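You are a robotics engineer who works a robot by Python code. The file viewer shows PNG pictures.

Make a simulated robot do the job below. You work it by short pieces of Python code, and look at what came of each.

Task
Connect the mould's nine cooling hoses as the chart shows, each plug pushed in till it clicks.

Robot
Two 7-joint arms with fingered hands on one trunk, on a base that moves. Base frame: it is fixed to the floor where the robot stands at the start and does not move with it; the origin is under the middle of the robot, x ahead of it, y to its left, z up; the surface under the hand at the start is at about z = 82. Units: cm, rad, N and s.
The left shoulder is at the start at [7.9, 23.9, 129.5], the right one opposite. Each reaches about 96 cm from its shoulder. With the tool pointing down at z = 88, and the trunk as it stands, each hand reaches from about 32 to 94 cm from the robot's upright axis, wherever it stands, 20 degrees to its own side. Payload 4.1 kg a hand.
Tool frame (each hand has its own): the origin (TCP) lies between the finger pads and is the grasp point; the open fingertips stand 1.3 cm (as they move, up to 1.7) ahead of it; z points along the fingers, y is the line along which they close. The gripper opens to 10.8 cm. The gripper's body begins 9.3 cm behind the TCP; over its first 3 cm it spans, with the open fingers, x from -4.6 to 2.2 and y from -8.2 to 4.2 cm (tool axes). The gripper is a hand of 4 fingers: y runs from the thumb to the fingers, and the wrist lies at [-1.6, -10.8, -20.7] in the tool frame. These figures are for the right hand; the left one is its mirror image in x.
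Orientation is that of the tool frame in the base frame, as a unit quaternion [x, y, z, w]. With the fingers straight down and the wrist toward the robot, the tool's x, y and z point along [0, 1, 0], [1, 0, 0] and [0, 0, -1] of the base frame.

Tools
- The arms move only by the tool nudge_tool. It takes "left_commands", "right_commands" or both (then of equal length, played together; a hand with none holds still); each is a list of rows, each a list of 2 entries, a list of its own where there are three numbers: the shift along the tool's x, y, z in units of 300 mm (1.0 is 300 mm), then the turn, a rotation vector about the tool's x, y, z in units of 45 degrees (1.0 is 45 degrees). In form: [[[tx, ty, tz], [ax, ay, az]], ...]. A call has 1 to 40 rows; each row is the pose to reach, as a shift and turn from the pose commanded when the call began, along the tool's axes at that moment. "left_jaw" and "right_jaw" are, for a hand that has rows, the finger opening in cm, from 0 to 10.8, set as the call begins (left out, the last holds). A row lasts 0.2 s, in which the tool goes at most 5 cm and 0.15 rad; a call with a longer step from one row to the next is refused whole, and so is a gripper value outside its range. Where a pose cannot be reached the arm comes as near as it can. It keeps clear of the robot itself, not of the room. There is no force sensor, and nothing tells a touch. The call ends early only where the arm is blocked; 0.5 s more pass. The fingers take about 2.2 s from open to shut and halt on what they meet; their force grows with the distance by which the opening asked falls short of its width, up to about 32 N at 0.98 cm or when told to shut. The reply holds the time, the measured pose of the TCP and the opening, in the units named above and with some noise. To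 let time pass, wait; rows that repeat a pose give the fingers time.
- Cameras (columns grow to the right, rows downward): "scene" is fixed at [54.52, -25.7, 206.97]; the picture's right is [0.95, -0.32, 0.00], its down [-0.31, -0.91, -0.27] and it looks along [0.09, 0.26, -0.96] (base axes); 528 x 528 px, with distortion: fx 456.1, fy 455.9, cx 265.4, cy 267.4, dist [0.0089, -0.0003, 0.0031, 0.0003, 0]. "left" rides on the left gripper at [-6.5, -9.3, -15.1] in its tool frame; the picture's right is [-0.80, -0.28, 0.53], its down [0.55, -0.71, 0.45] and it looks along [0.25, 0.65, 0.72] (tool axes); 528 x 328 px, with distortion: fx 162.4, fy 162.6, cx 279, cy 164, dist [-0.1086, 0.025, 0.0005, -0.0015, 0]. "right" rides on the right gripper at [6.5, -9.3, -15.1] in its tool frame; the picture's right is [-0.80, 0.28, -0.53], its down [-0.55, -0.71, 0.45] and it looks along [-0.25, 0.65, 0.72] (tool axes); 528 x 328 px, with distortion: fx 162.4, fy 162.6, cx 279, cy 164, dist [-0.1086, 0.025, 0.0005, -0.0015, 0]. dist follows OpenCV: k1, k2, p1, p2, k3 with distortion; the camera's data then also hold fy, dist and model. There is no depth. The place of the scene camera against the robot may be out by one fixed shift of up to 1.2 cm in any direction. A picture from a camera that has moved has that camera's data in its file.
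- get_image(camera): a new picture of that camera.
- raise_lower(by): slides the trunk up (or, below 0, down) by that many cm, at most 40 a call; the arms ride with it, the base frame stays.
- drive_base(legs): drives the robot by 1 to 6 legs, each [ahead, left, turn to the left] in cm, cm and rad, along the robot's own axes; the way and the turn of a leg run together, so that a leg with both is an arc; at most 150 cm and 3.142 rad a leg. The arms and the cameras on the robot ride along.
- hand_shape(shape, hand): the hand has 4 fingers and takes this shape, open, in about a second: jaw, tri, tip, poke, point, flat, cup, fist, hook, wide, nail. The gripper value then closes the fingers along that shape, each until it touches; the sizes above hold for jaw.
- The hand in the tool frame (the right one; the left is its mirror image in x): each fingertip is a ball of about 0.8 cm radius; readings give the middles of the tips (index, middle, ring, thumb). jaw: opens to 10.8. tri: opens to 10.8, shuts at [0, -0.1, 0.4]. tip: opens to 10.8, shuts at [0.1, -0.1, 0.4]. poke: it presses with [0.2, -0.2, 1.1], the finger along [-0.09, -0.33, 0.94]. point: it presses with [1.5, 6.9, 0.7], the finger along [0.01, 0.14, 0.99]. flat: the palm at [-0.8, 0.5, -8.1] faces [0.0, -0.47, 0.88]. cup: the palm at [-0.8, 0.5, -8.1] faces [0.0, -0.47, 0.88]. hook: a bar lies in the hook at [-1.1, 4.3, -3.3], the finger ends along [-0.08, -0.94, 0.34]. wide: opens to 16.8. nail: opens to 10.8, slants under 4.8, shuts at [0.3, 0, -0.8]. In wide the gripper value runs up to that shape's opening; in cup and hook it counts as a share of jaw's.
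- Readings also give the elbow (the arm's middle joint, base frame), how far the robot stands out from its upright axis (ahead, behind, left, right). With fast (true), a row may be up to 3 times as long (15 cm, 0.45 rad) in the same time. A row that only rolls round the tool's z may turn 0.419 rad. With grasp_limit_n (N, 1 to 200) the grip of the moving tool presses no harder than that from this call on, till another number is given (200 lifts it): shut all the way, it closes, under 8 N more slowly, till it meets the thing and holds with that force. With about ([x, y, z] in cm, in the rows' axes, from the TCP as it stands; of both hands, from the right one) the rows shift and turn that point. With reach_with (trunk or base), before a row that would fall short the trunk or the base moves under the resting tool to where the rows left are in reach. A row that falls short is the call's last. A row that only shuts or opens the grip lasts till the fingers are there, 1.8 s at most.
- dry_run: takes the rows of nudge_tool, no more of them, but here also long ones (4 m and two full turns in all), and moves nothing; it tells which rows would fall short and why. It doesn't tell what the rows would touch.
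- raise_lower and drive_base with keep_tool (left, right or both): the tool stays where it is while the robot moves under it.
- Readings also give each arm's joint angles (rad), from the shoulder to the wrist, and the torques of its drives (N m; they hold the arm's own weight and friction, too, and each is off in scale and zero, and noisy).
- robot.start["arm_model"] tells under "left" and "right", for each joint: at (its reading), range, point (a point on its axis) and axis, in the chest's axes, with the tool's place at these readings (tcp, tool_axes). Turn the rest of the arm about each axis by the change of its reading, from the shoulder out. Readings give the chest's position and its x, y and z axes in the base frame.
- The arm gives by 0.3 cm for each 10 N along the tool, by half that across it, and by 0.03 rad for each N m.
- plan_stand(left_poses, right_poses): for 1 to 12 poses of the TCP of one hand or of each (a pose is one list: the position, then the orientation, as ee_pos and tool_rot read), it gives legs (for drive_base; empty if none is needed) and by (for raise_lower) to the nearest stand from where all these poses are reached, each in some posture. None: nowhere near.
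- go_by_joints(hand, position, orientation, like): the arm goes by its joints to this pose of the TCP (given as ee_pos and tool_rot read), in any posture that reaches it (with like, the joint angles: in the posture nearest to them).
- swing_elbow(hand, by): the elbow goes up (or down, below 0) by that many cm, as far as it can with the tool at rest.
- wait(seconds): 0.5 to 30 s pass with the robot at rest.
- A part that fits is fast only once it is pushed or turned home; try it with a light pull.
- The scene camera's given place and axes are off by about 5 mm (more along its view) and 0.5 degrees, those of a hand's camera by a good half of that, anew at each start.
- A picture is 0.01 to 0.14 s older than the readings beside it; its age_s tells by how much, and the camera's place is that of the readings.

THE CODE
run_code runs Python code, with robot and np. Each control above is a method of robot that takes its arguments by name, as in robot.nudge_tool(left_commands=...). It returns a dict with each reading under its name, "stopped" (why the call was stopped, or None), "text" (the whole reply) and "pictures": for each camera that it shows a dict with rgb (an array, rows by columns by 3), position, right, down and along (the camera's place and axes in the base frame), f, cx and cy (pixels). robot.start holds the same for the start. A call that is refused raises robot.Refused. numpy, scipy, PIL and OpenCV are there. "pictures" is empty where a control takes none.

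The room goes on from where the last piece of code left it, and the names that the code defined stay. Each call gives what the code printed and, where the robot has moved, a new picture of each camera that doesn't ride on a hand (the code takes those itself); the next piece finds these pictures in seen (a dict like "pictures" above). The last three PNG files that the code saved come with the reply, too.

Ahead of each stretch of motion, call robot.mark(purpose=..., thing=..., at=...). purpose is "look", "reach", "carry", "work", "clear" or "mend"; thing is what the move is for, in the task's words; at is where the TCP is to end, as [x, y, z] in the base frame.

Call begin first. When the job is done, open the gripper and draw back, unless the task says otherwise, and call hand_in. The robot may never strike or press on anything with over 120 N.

Request:
begin()

```text
The code runs in /workdir/runs/start0.
time_s: 0.0
left_ee_pos: [53.88, 42.73, 122.26]
left_tool_rot: [0.707, 0.707, -0.001, -0.001]
left_gripper_width: 10.77
left_shape: jaw
left_fingertips: [[-0.8, 6.07, 0.44], [1.04, 6.08, 0.4], [2.74, 6.16, 0.01], [0.66, -6.08, 0.16]]
left_joint angles: [0.421, 1.412, 0.045, 2.264, 1.283, -1.552, 0.791]
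left_joint torques: [11.92, 18.32, 8.68, -0.38, -1.25, 0.61, 0.12]
left_elbow: [17.72, 61.15, 126.5]
right_ee_pos: [59.92, -7.26, 122.1]
right_tool_rot: [0.708, 0.707, -0.001, 0.0]
right_gripper_width: 10.75
right_shape: jaw
right_fingertips: [[0.85, 6.11, 0.5], [-0.99, 6.19, 0.52], [-2.75, 6.26, -0.04], [-0.76, -6.11, 0.2]]
right_joint angles: [1.386, 0.791, -0.756, 1.852, -2.1, 1.801, -2.012]
right_joint torques: [20.04, 5.79, 9.0, -0.63, -0.19, -0.42, -0.09]
right_elbow: [43.63, -39.91, 131.67]
trunk travel left (down, up): [-80.0, 14.0]
robot x, y, heading: [-0.04, -0.11, 0.004]
stands out: [68.0, 28.9, 68.9, 47.6]
chest position: [0.54, 0.09, 129.38]
chest axes: [[1.0, 0.0, -0.0038], [0.0, 1.0, -0.0013], [0.0038, 0.0013, 1.0]]
at 0 s; pictures: scene
```

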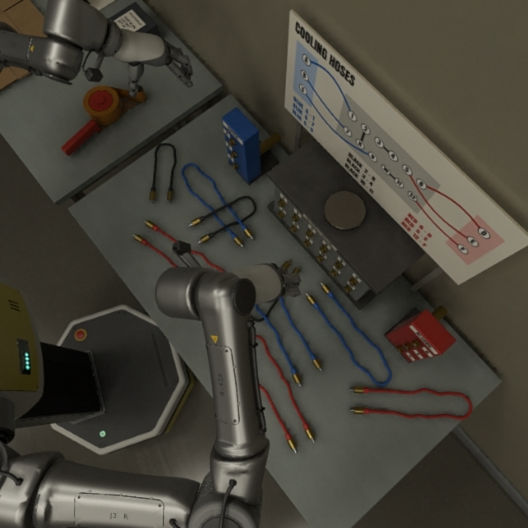

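```python
import cv2, numpy as np, json
from PIL import Image
print(robot.start.keys())
print(robot.start['arm_model'])
pics={}
for c in ['scene','left','right']:
    r=robot.get_image(camera=c)
    p=r['pictures'][c]
    pics[c]=p
    print(c,{k:v for k,v in p.items() if k!='rgb'})
    im=Image.fromarray(p['rgb'])
    im.resize((im.width*3,im.height*3),Image.LANCZOS).save(f'{c}0.png')
```

```text
dict_keys(['stopped', 'text', 'time_s', 'left_ee_pos', 'left_tool_rot', 'left_gripper_width', 'left_shape', 'left_fingertips', 'left_joint angles', 'left_joint torques', 'left_elbow', 'right_ee_pos', 'right_tool_rot', 'right_gripper_width', 'right_shape', 'right_fingertips', 'right_joint angles', 'right_joint torques', 'right_elbow', 'trunk travel left (down, up)', 'robot x, y, heading', 'stands out', 'chest position', 'chest axes', 'pictures', 'arm_model'])
{'left': {'at': [0.42045, 1.41249, 0.04608, 2.26422, 1.28317, -1.55125, 0.78994], 'range': [[-1.15192, 2.96706], [-0.40143, 2.56563], [-2.56563, 2.56563], [0.03491, 2.51327], [-2.86234, 2.86234], [-2.00713, 2.00713], [-3.00197, 3.00197]], 'point': [[6.51, 16.4, 0.08], [7.4, 23.7, 0.27], [9.48, 34.92, -1.1], [17.15, 60.73, -2.91], [25.42, 55.36, 2.01], [41.93, 43.99, 14.04], [45.27, 44.0, 9.67]], 'axis': [[0.0011, -0.955, -0.2967], [0.9114, -0.1211, 0.3932], [-0.1811, -0.9763, 0.1189], [0.4111, -0.185, -0.8926], [-0.5714, 0.7107, -0.4105], [-0.5645, -0.7034, -0.432], [-0.6068, -0.0013, 0.7949]], 'slides': [False, False, False, False, False, False, False], 'tcp': [52.88, 42.4, -6.59], 'tool_axes': [[-0.0002, 1.0, 0.0015], [1.0, 0.0002, 0.0062], [0.0062, 0.0015, -1.0]]}, 'right': {'at': [1.38544, 0.79081, -0.75573, 1.85179, -2.10015, 1.80188, -2.01324], 'range': [[-1.15192, 2.96706], [-0.40143, 2.56563], [-2.56563, 2.56563],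 [0.03491, 2.51327], [-2.86234, 2.86234], [-2.00713, 2.00713], [-3.00197, 3.00197]], 'point': [[6.51, -16.73, 0.03], [8.64, -23.57, 1.73], [18.6, -29.29, 1.58], [43.25, -40.22, 2.64], [48.3, -31.77, 7.61], [47.93, -9.24, 13.83], [51.27, -9.23, 9.46]], 'axis': [[-0.0011, -0.9557, 0.2943], [-0.1807, -0.2893, -0.9401], [0.8669, -0.4983, -0.0133], [-0.2142, -0.3965, 0.8927], [0.192, 0.879, 0.4365], [-0.7185, 0.4289, -0.5476], [0.6067, 0.0016, -0.7949]], 'slides': [False, False, False, False, False, False, False], 'tcp': [58.88, -7.58, -6.79], 'tool_axes': [[-0.0003, 1.0, 0.0017], [1.0, 0.0003, 0.0062], [0.0062, 0.0017, -1.0]]}}
scene {'position': array([ 54.52, -25.7 , 206.97]), 'right': array([ 0.9463, -0.3233,  0.    ]), 'down': array([-0.3112, -0.9109, -0.2711]), 'along': array([ 0.0876,  0.2565, -0.9626]), 'f': 456.1, 'cx': 265.4, 'cy': 267.4, 'fy': 455.9, 'dist': array([ 0.0089, -0.0003,  0.0031,  0.0003,  0.    ]), 'model': 'radial', 'age_s': 0.054}
left {'position': array([ 44.47,  36.38, 137.37]), 'right': array([-0.2836, -0.7984, -0.5311]), 'down': array([-0.7064,  0.5485, -0.4473]), 'along': array([ 0.6485,  0.2483, -0.7196]), 'f': 162.4, 'cx': 279.0, 'cy': 164.0, 'fy': 162.6, 'dist': array([-0.1086,  0.025 ,  0.0005, -0.0015,  0.    ]), 'model': 'radial', 'age_s': 0.043}
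right {'position': array([ 50.67,  -0.71, 137.21]), 'right': array([ 0.2853, -0.797 ,  0.5324]), 'down': array([-0.7061, -0.5504, -0.4456]), 'along': array([ 0.6482, -0.2488, -0.7197]), 'f': 162.4, 'cx': 279.0, 'cy': 164.0, 'fy': 162.6, 'dist': array([-0.1086,  0.025 ,  0.0005, -0.0015,  0.    ]), 'model': 'radial', 'age_s': 0.021}
at 0 s; pictures: scene0.png, left0.png, right0.png
```

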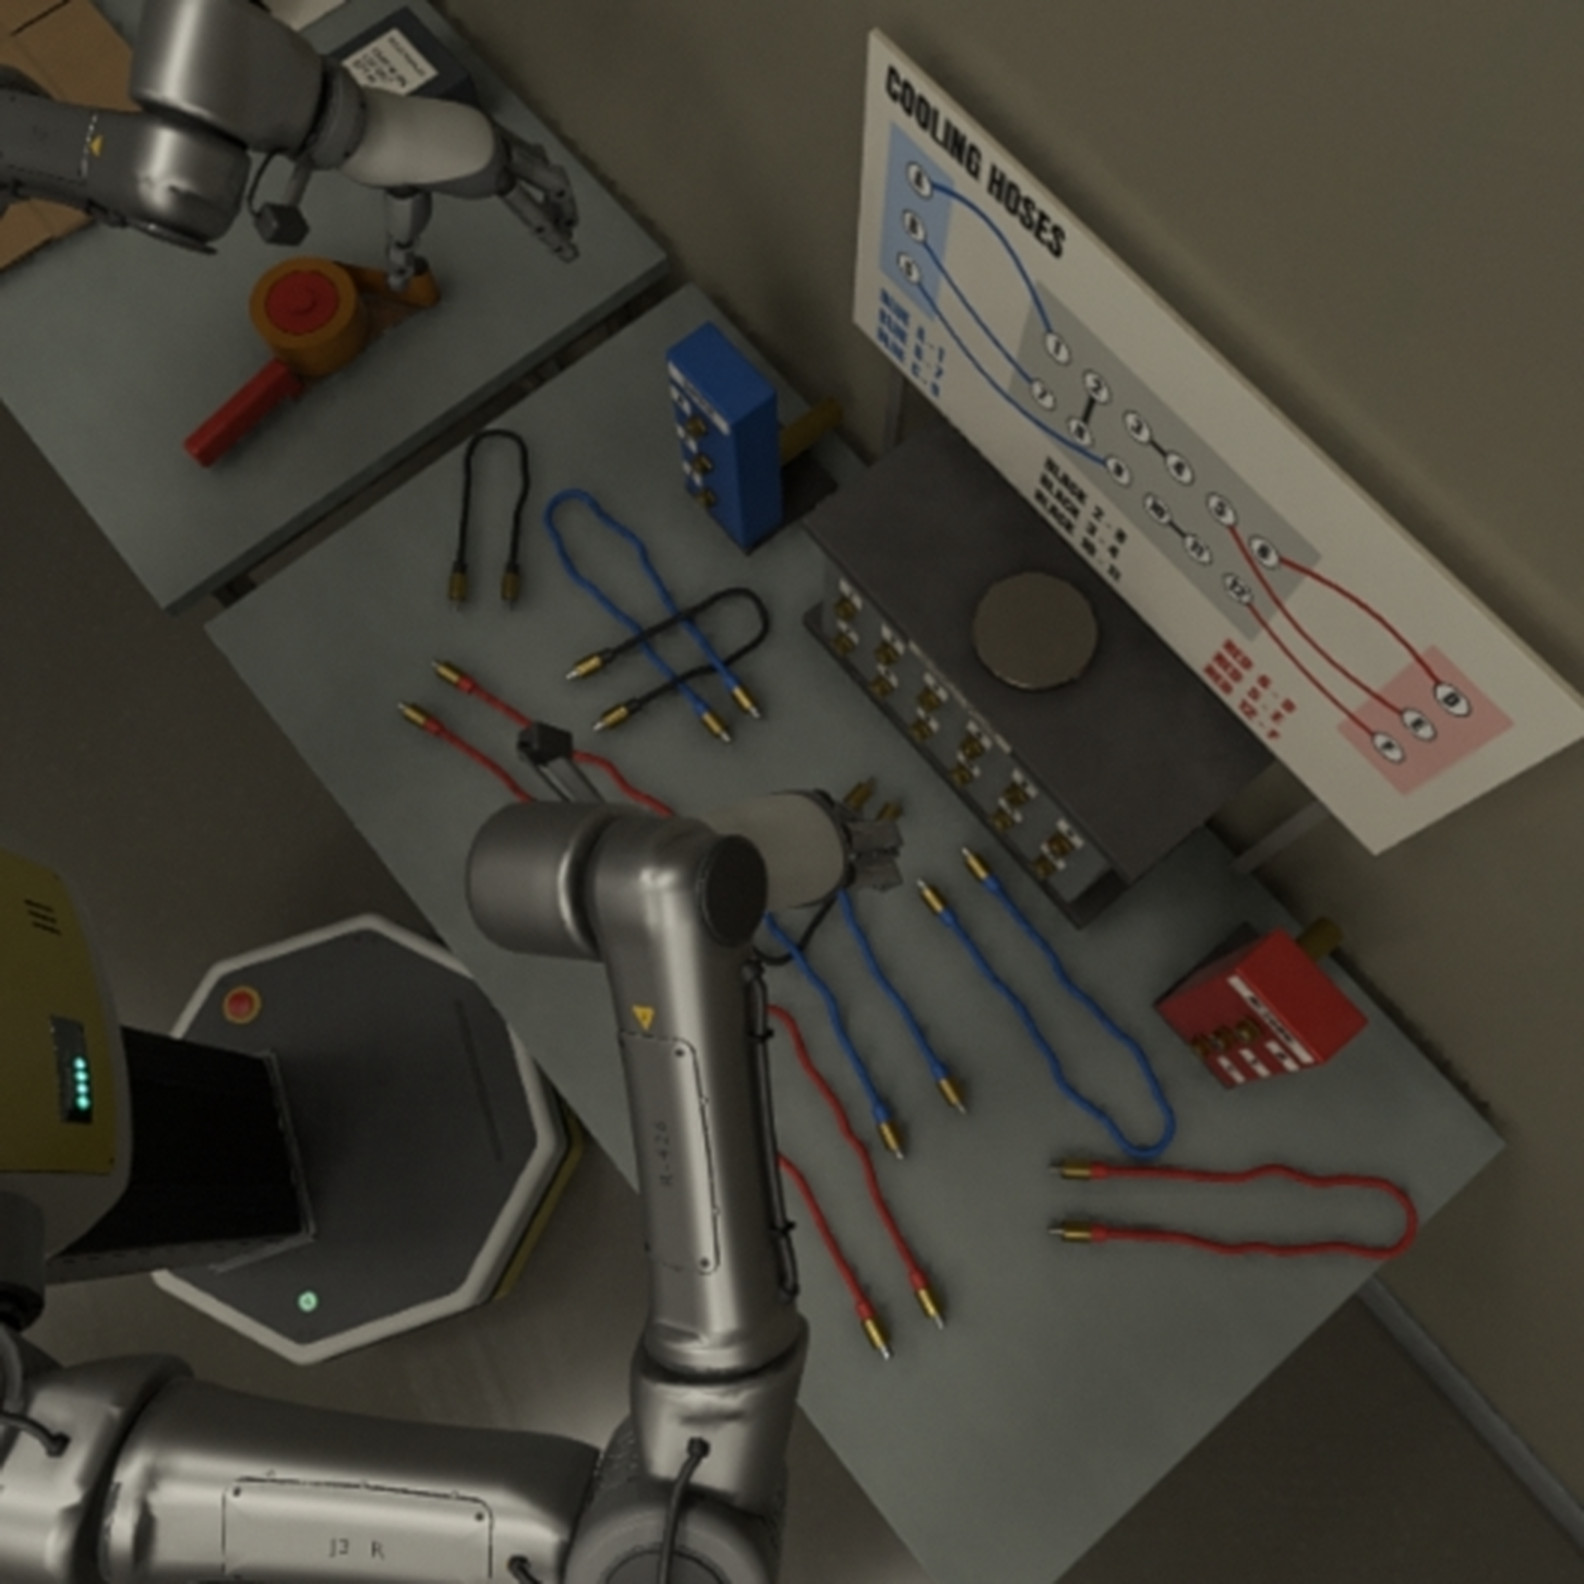

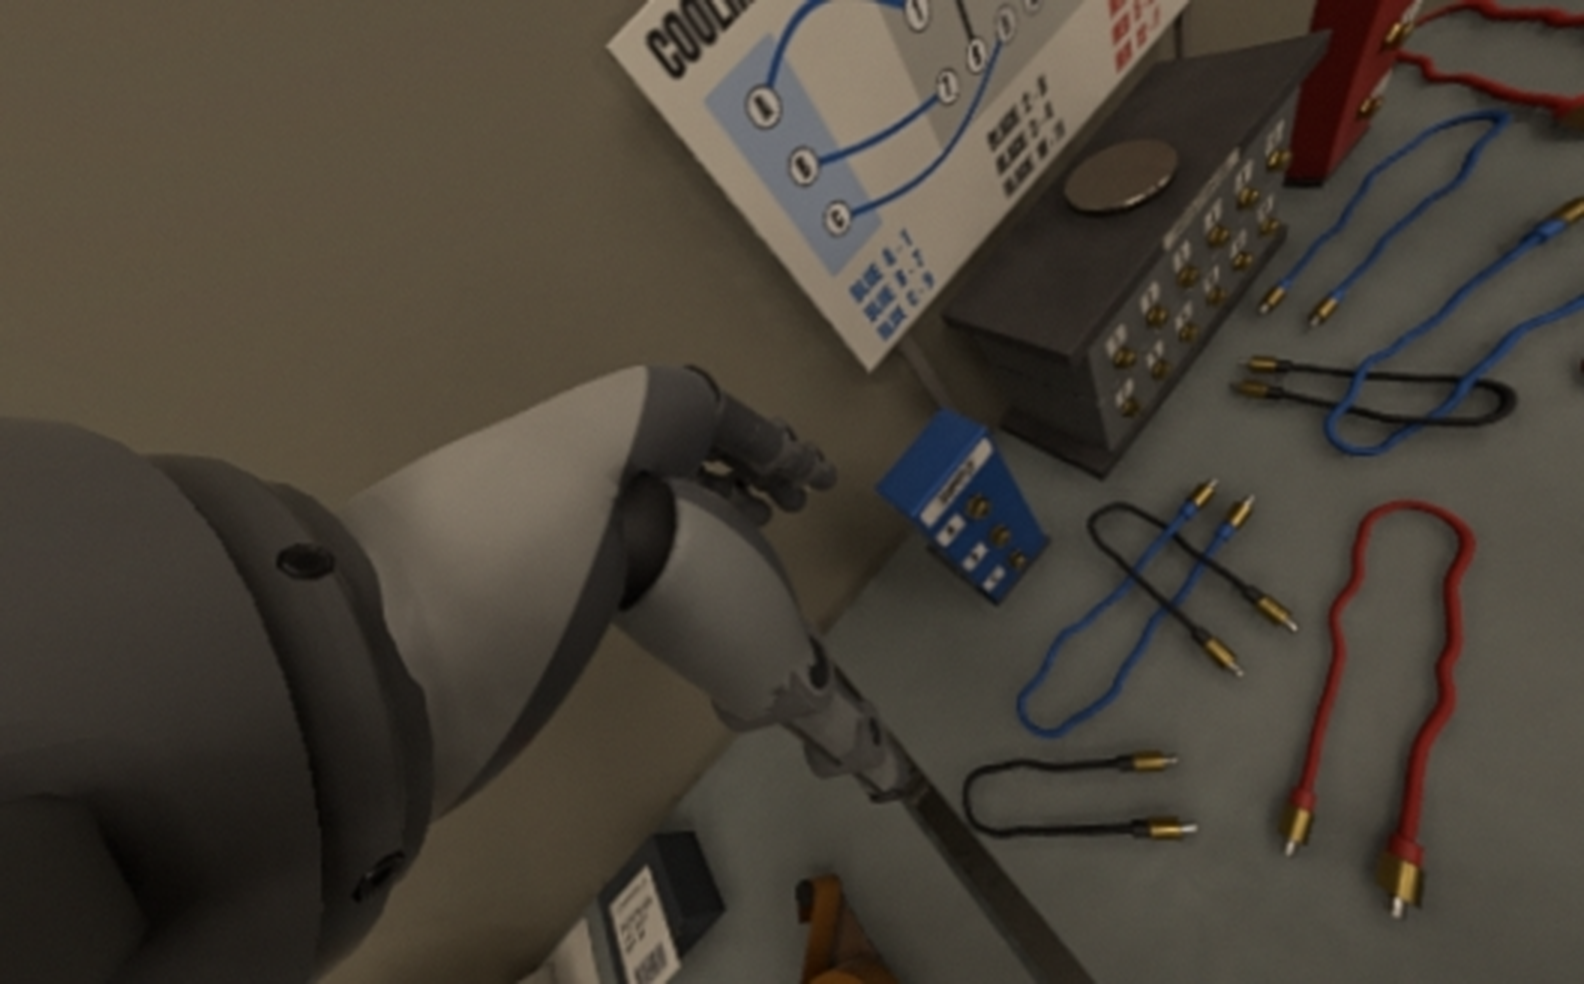

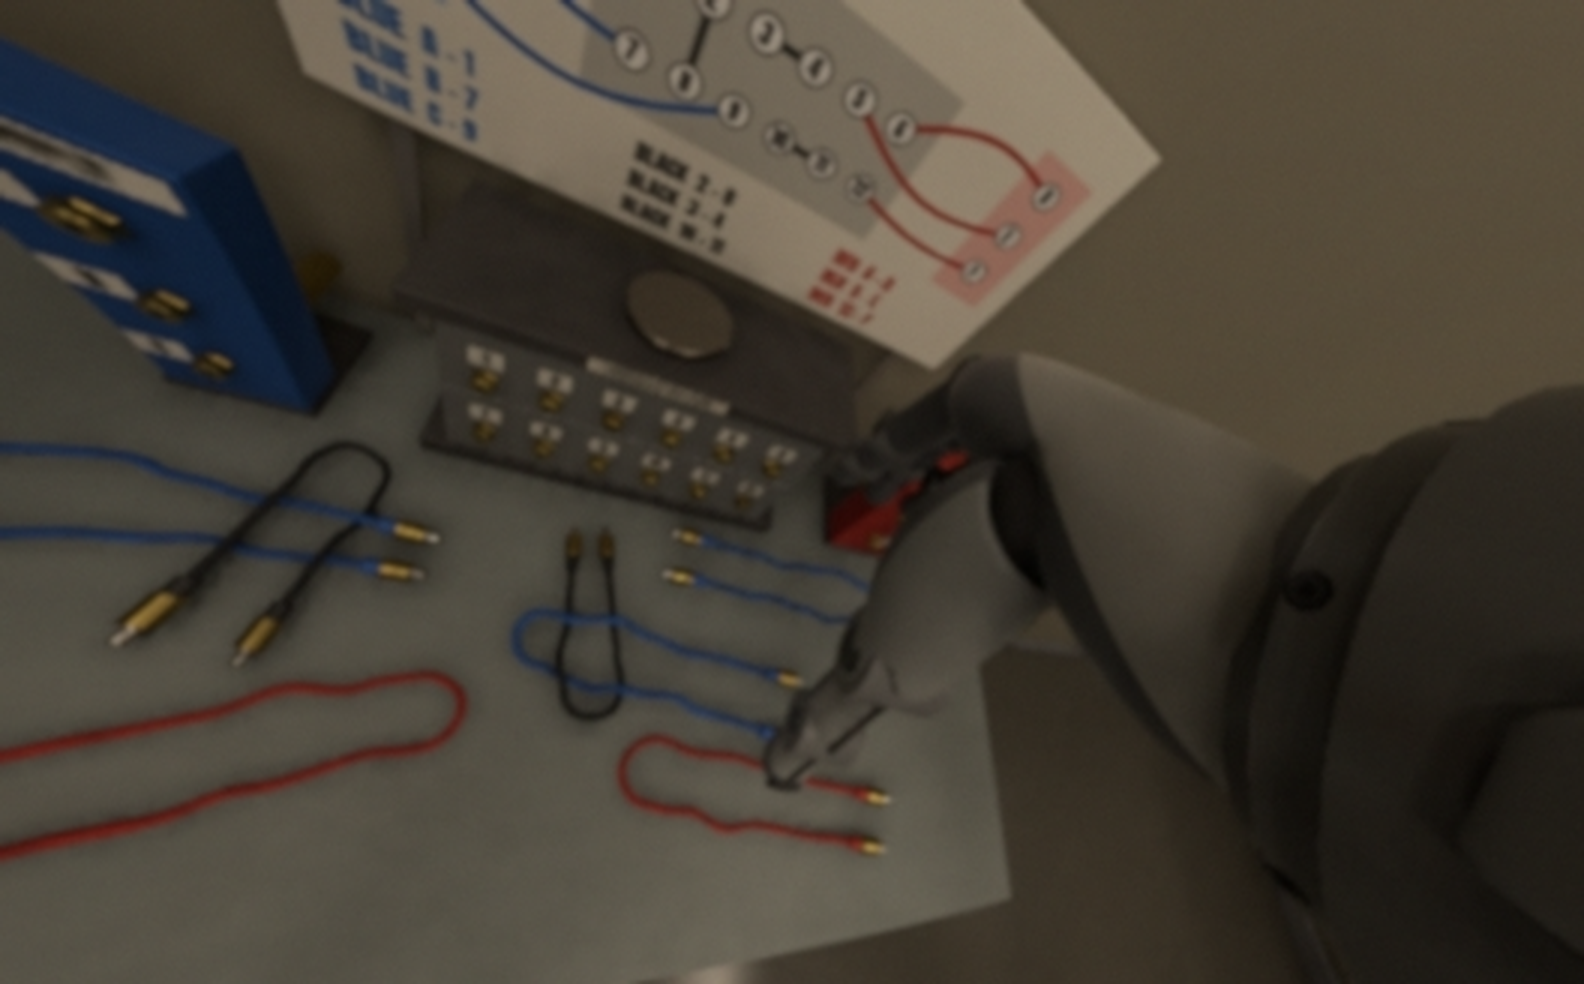

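```python
from scipy.spatial.transform import Rotation as Rot
def camR(p): return np.array([p['right'],p['down'],p['along']],float)
def Kof(p): return np.array([[p['f'],0,p['cx']],[0,p['fy'],p['cy']],[0,0,1.]])
def orth(M):
    u,s,vt=np.linalg.svd(M); return u@vt
def proj(p,X):
    X=np.asarray(X,float); sh=X.shape[:-1]
    Y=(X.reshape(-1,3)-p['position'])@orth(camR(p)).T
    x=Y[:,0]/Y[:,2]; y=Y[:,1]/Y[:,2]
    k1,k2,p1,p2,k3=p['dist']; r2=x*x+y*y
    f=1+k1*r2+k2*r2**2+k3*r2**3
    xd=x*f+2*p1*x*y+p2*(r2+2*x*x); yd=y*f+p1*(r2+2*y*y)+2*p2*x*y
    uv=np.stack([xd*p['f']+p['cx'],yd*p['fy']+p['cy']],-1)
    uv[Y[:,2]<=0]=-1e4
    return uv.reshape(sh+(2,))
def ray(p,uv):
    uv=np.asarray(uv,float).reshape(-1,1,2)
    n=cv2.undistortPointsIter(uv,Kof(p),np.array(p['dist'],float),None,None,(cv2.TERM_CRITERIA_COUNT|cv2.TERM_CRITERIA_EPS,100,1e-10)).reshape(-1,2)
    d=np.c_[n,np.ones(len(n))]@orth(camR(p))
    d/=np.linalg.norm(d,axis=1,keepdims=True)
    return d[0] if len(d)==1 else d
def onz(p,uv,z):
    d=ray(p,uv); d=np.atleast_2d(d)
    X=p['position']+d*((z-p['position'][2])/d[:,2])[:,None]
    return X[0] if len(X)==1 else X
def tri(obs):
    A=np.zeros((3,3));b=np.zeros(3)
    for p,uv in obs:
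        d=ray(p,uv);M=np.eye(3)-np.outer(d,d);A+=M;b+=M@p['position']
    X=np.linalg.solve(A,b)
    return X,[np.round(proj(p,X)-np.array(uv),2) for p,uv in obs]
def grab(c,n=8):
    ps=[robot.get_image(camera=c)['pictures'][c] for i in range(n)]
    p=dict(ps[-1]); p['rgb']=np.mean([q['rgb'].astype(np.float32) for q in ps],0)
    for k in ['position','right','down','along']: p[k]=np.mean([q[k] for q in ps],0)
    p['cam']=c
    return p
def tone(a,g=0.7,gain=1.25):
    return (np.clip(np.clip(a/255.*gain,0,1)**g,0,1)*255).astype(np.uint8)
def crop(p,u0,v0,u1,v1,s=8,name=None,grid=10,marks=None,g=0.7,gain=1.25):
    a=np.asarray(p['rgb'],np.float32)
    W=int((u1-u0)*s);H=int((v1-v0)*s)
    mx,my=np.meshgrid(u0+np.arange(W)/s,v0+np.arange(H)/s)
    im=tone(cv2.remap(a,mx.astype(np.float32),my.astype(np.float32),cv2.INTER_CUBIC),g,gain)
    if grid:
        for u in range(int(np.ceil(u0/grid))*grid,int(u1),grid):
            x=int((u-u0)*s); cv2.line(im,(x,0),(x,8),(255,255,0),1); cv2.putText(im,str(u),(x+2,20),0,0.4,(255,255,0),1)
        for v in range(int(np.ceil(v0/grid))*grid,int(v1),grid):
            y=int((v-v0)*s); cv2.line(im,(0,y),(8,y),(255,255,0),1); cv2.putText(im,str(v),(10,y+4),0,0.4,(255,255,0),1)
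    if marks is not None:
        for m in np.atleast_2d(marks):
            cv2.drawMarker(im,(int(round((m[0]-u0)*s)),int(round((m[1]-v0)*s))),(0,255,0),cv2.MARKER_CROSS,9,1)
    if name: Image.fromarray(im).save(name)
    return im
def plane_view(p,O,ex,ey,x0,x1,y0,y1,s=10,name=None,grid=5,g=0.7,gain=1.25):
    # picture right = ex, picture up = ey
    xs=x0+np.arange(int((x1-x0)*s))/s; ys=y1-np.arange(int((y1-y0)*s))/s
    XX,YY=np.meshgrid(xs,ys)
    P=np.asarray(O)+XX[...,None]*np.asarray(ex)+YY[...,None]*np.asarray(ey)
    uv=proj(p,P).astype(np.float32)
    im=tone(cv2.remap(np.asarray(p['rgb'],np.float32),uv[...,0],uv[...,1],cv2.INTER_CUBIC),g,gain)
    if grid:
        for x in np.arange(np.ceil(x0/grid)*grid,x1,grid):
            u=int(round((x-x0)*s)); cv2.line(im,(u,0),(u,8),(255,255,0),1); cv2.putText(im,f'{x:g}',(u+2,20),0,0.4,(255,255,0),1)
        for y in np.arange(np.ceil(y0/grid)*grid,y1,grid):
            v=int(round((y1-y)*s)); cv2.line(im,(0,v),(8,v),(255,255,0),1); cv2.putText(im,f'{y:g}',(10,v+4),0,0.4,(255,255,0),1)
    if name: Image.fromarray(im).save(name)
    return im
S0=grab('scene',16);L0=grab('left',16);R0=grab('right',16)
plane_view(S0,[0,0,82],[0,-1,0],[1,0,0],-60,80,10,130,s=11,name='a.png')
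crop(S0,200,0,528,400,s=4,name='b.png',grid=20)
crop(L0,280,0,528,328,s=5,name='c.png',grid=20)
```

```text
at 0 s; pictures: a.png, b.png, c.png
```

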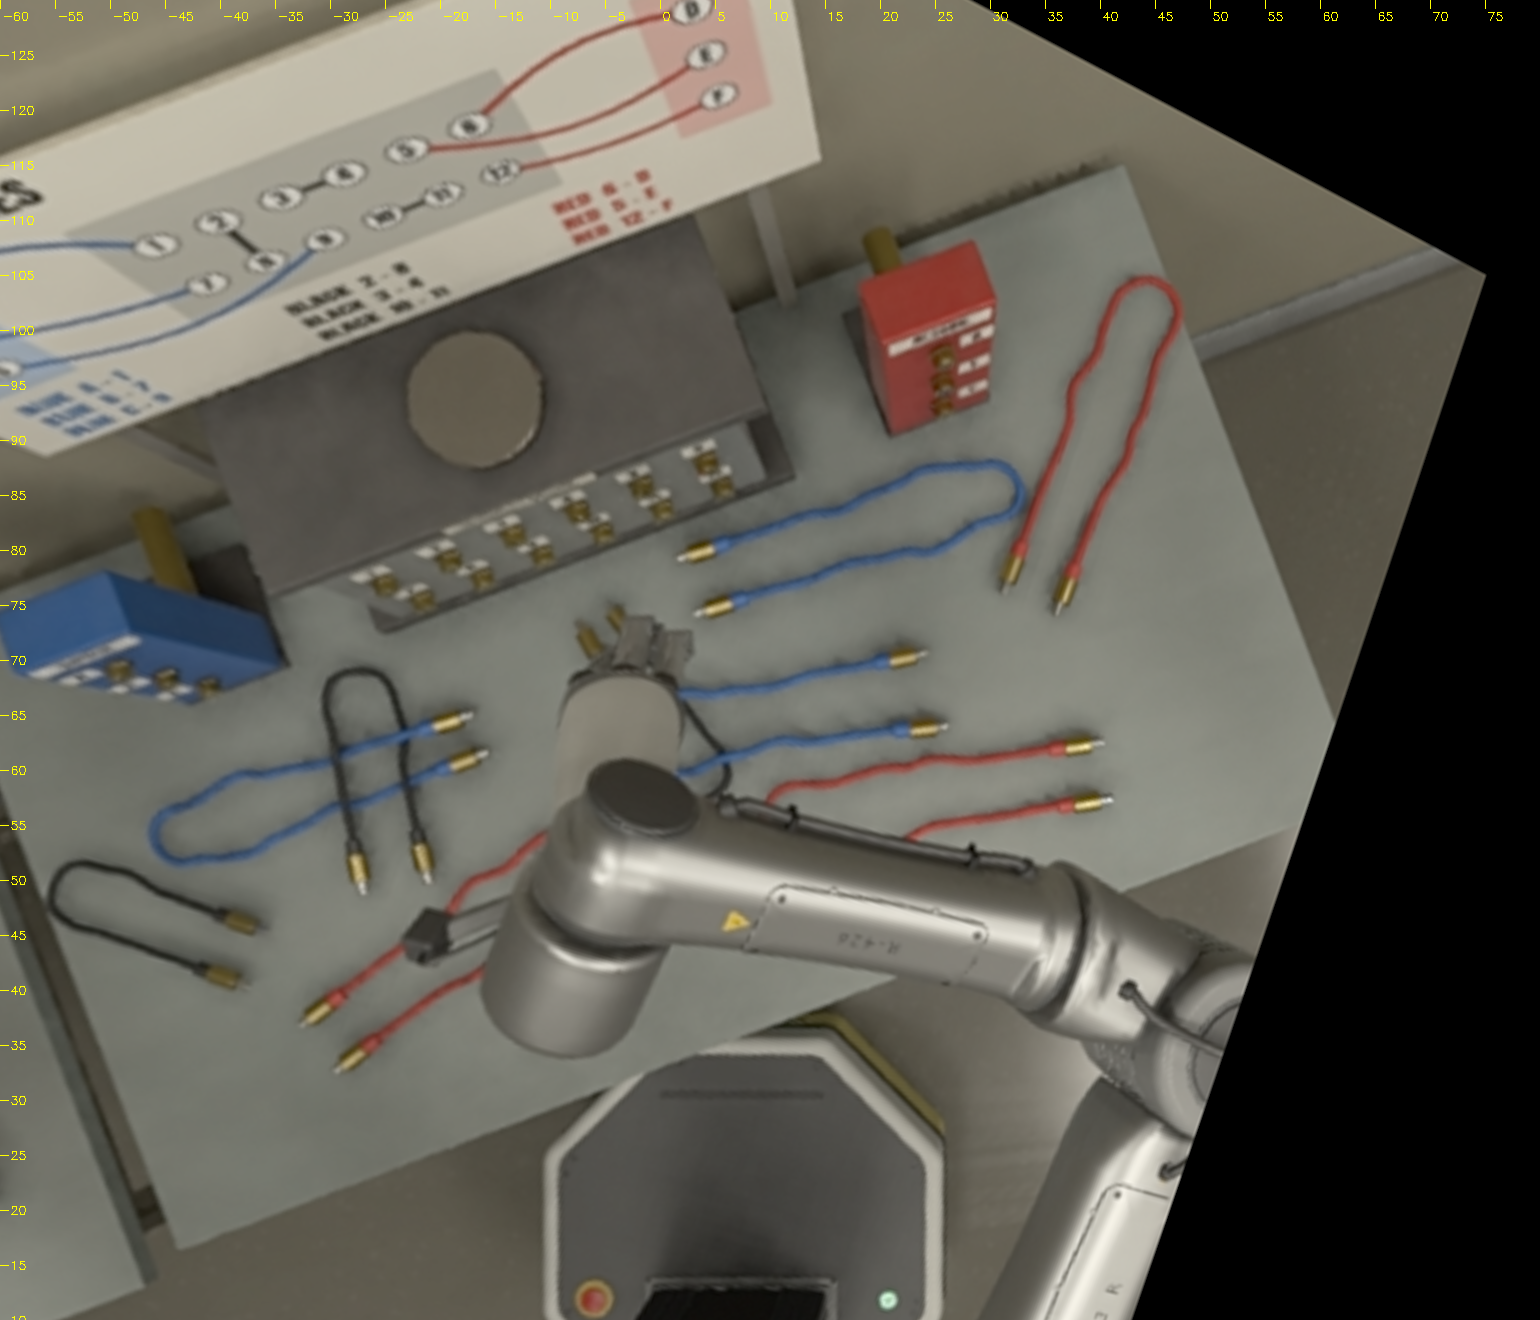

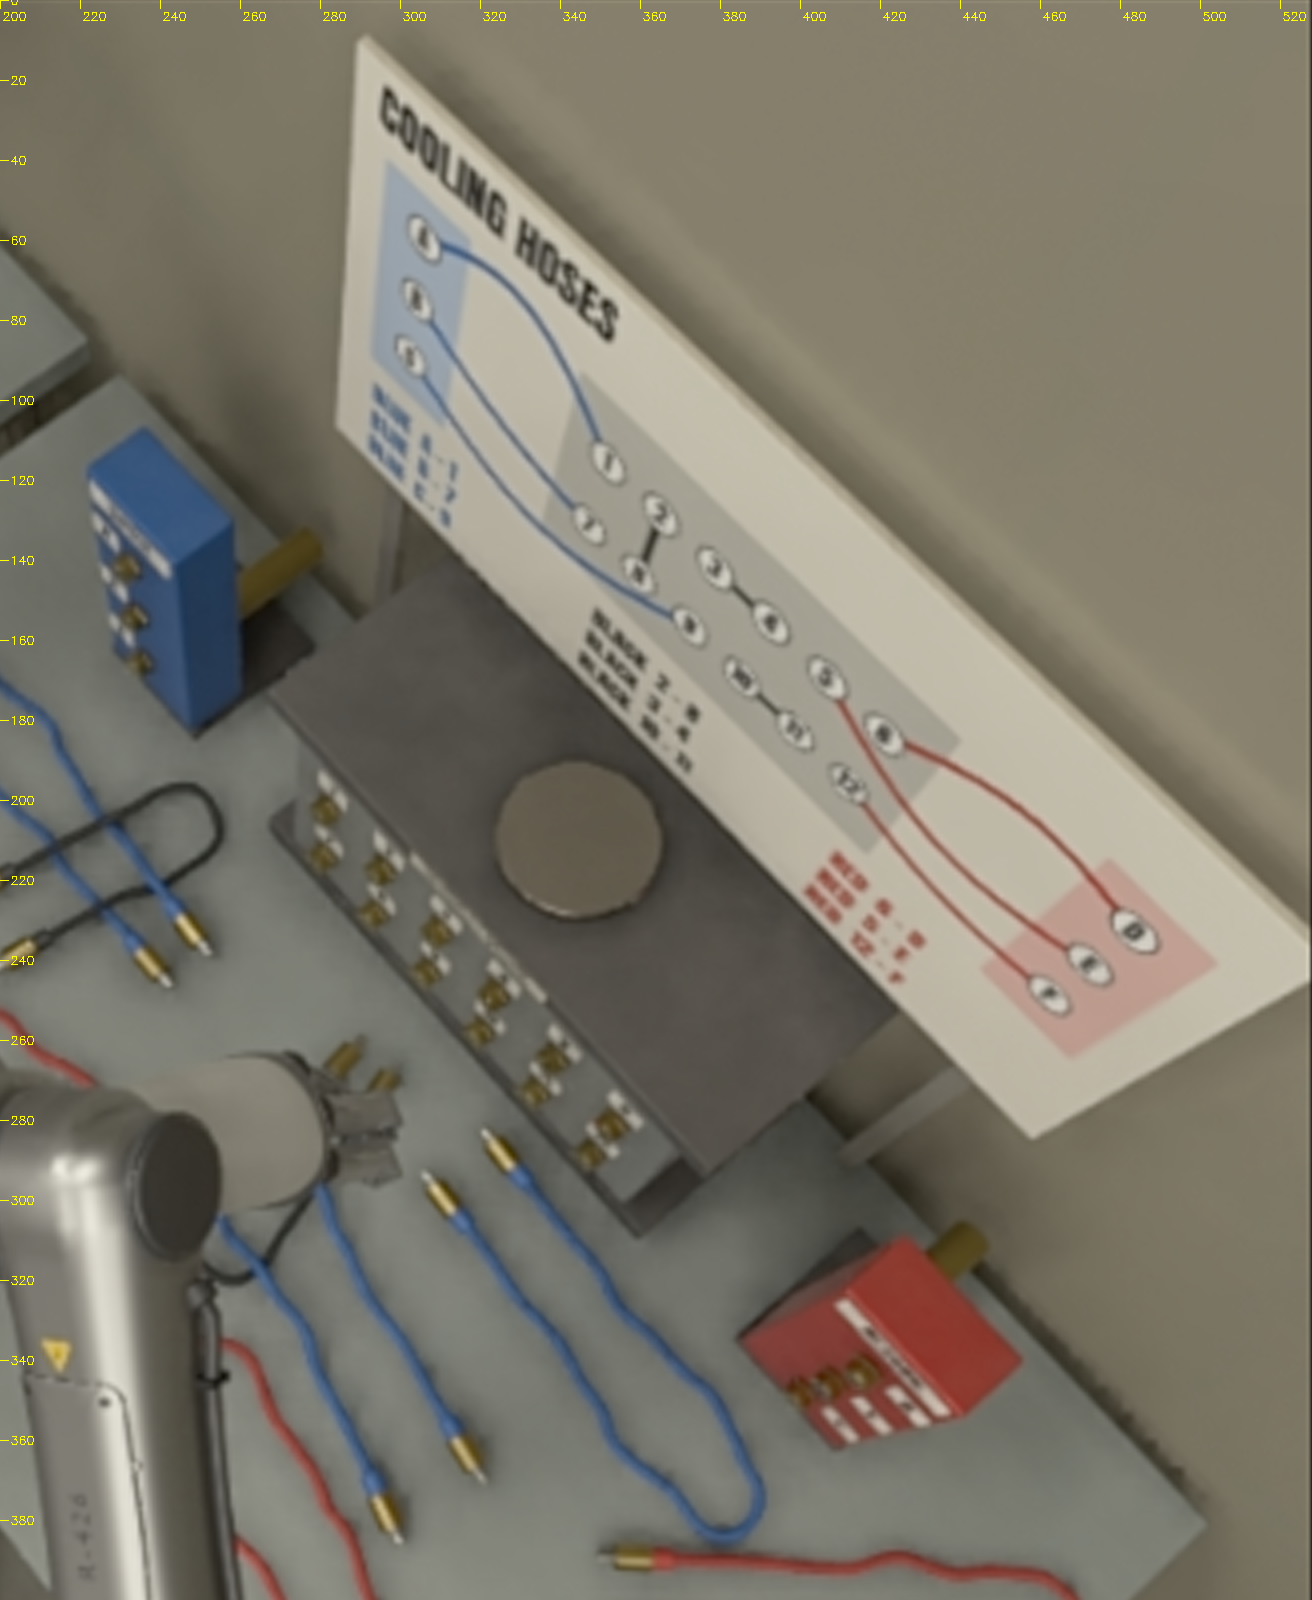

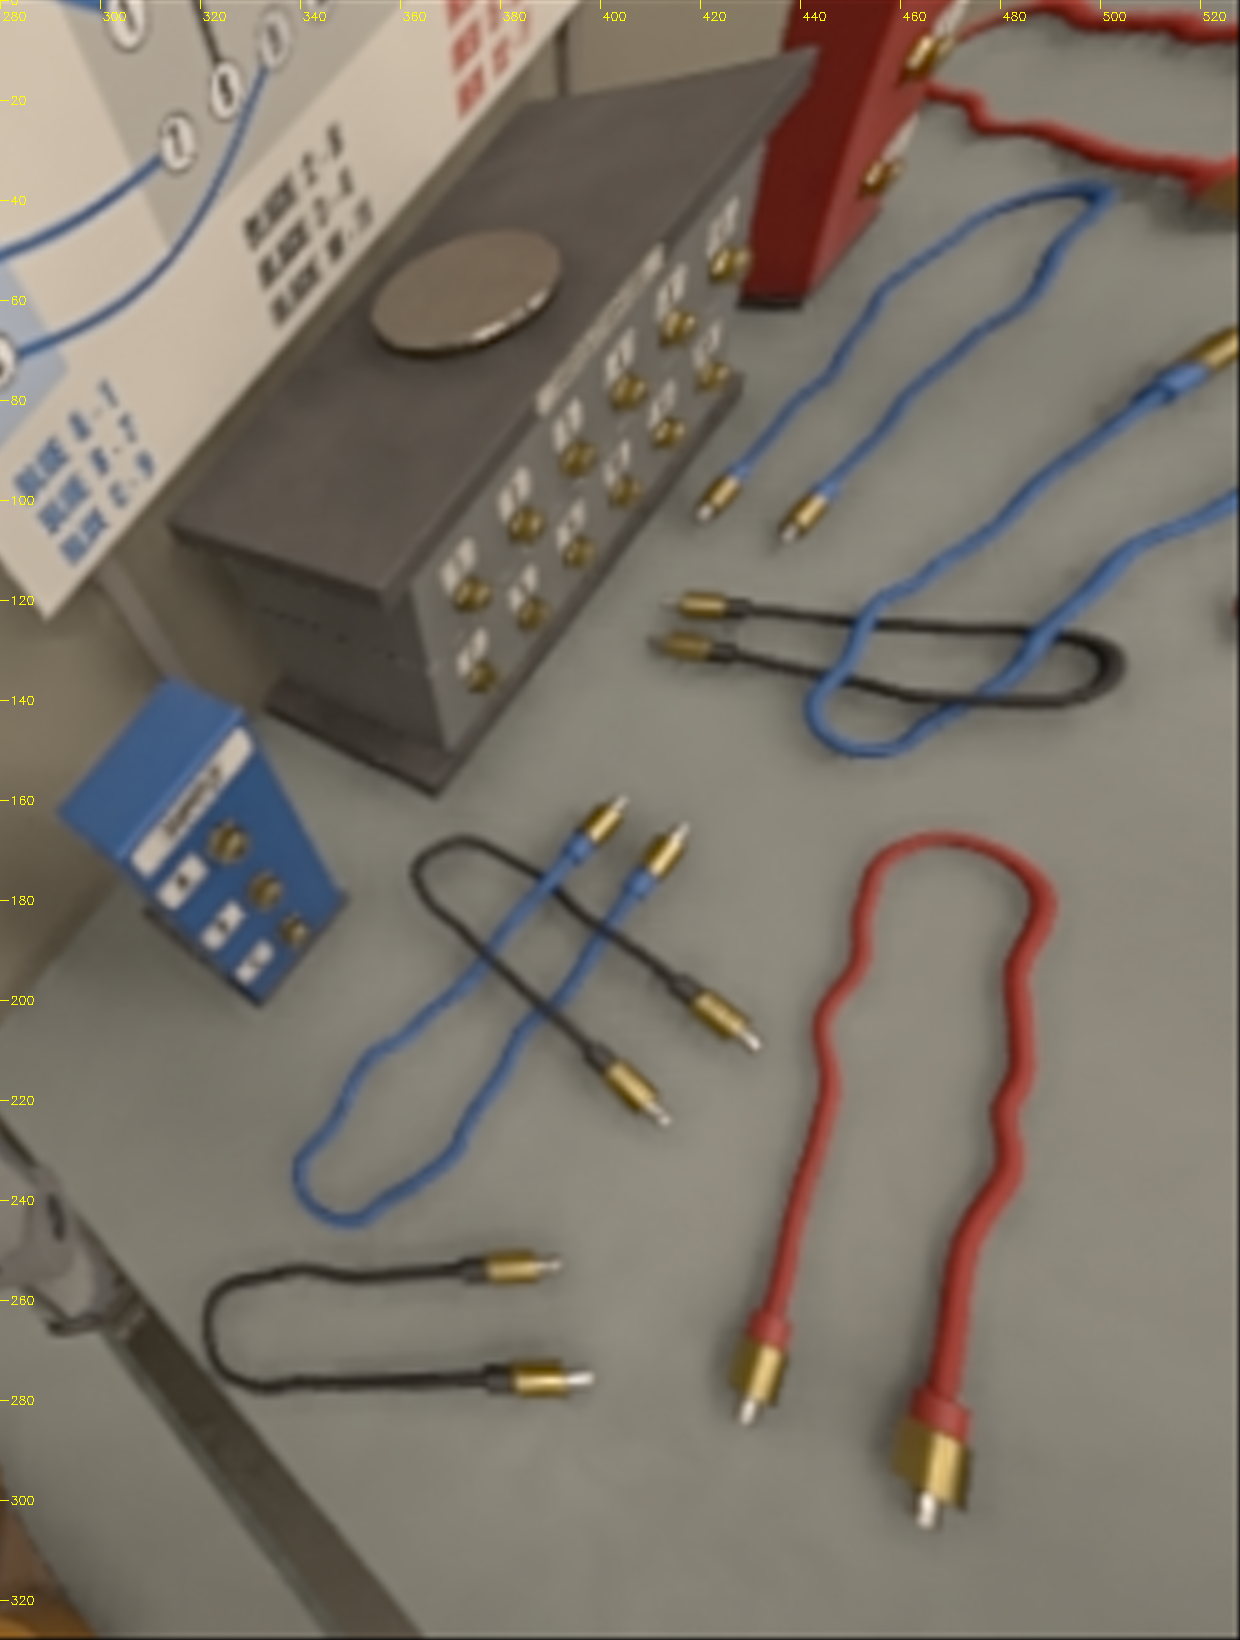

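```python
crop(S0,262,180,382,312,s=11,name='a.png')
crop(L0,355,30,440,165,s=11,name='b.png')
crop(R0,130,100,280,195,s=10,name='c.png')
```

```text
at 0 s; pictures: a.png, b.png, c.png
```

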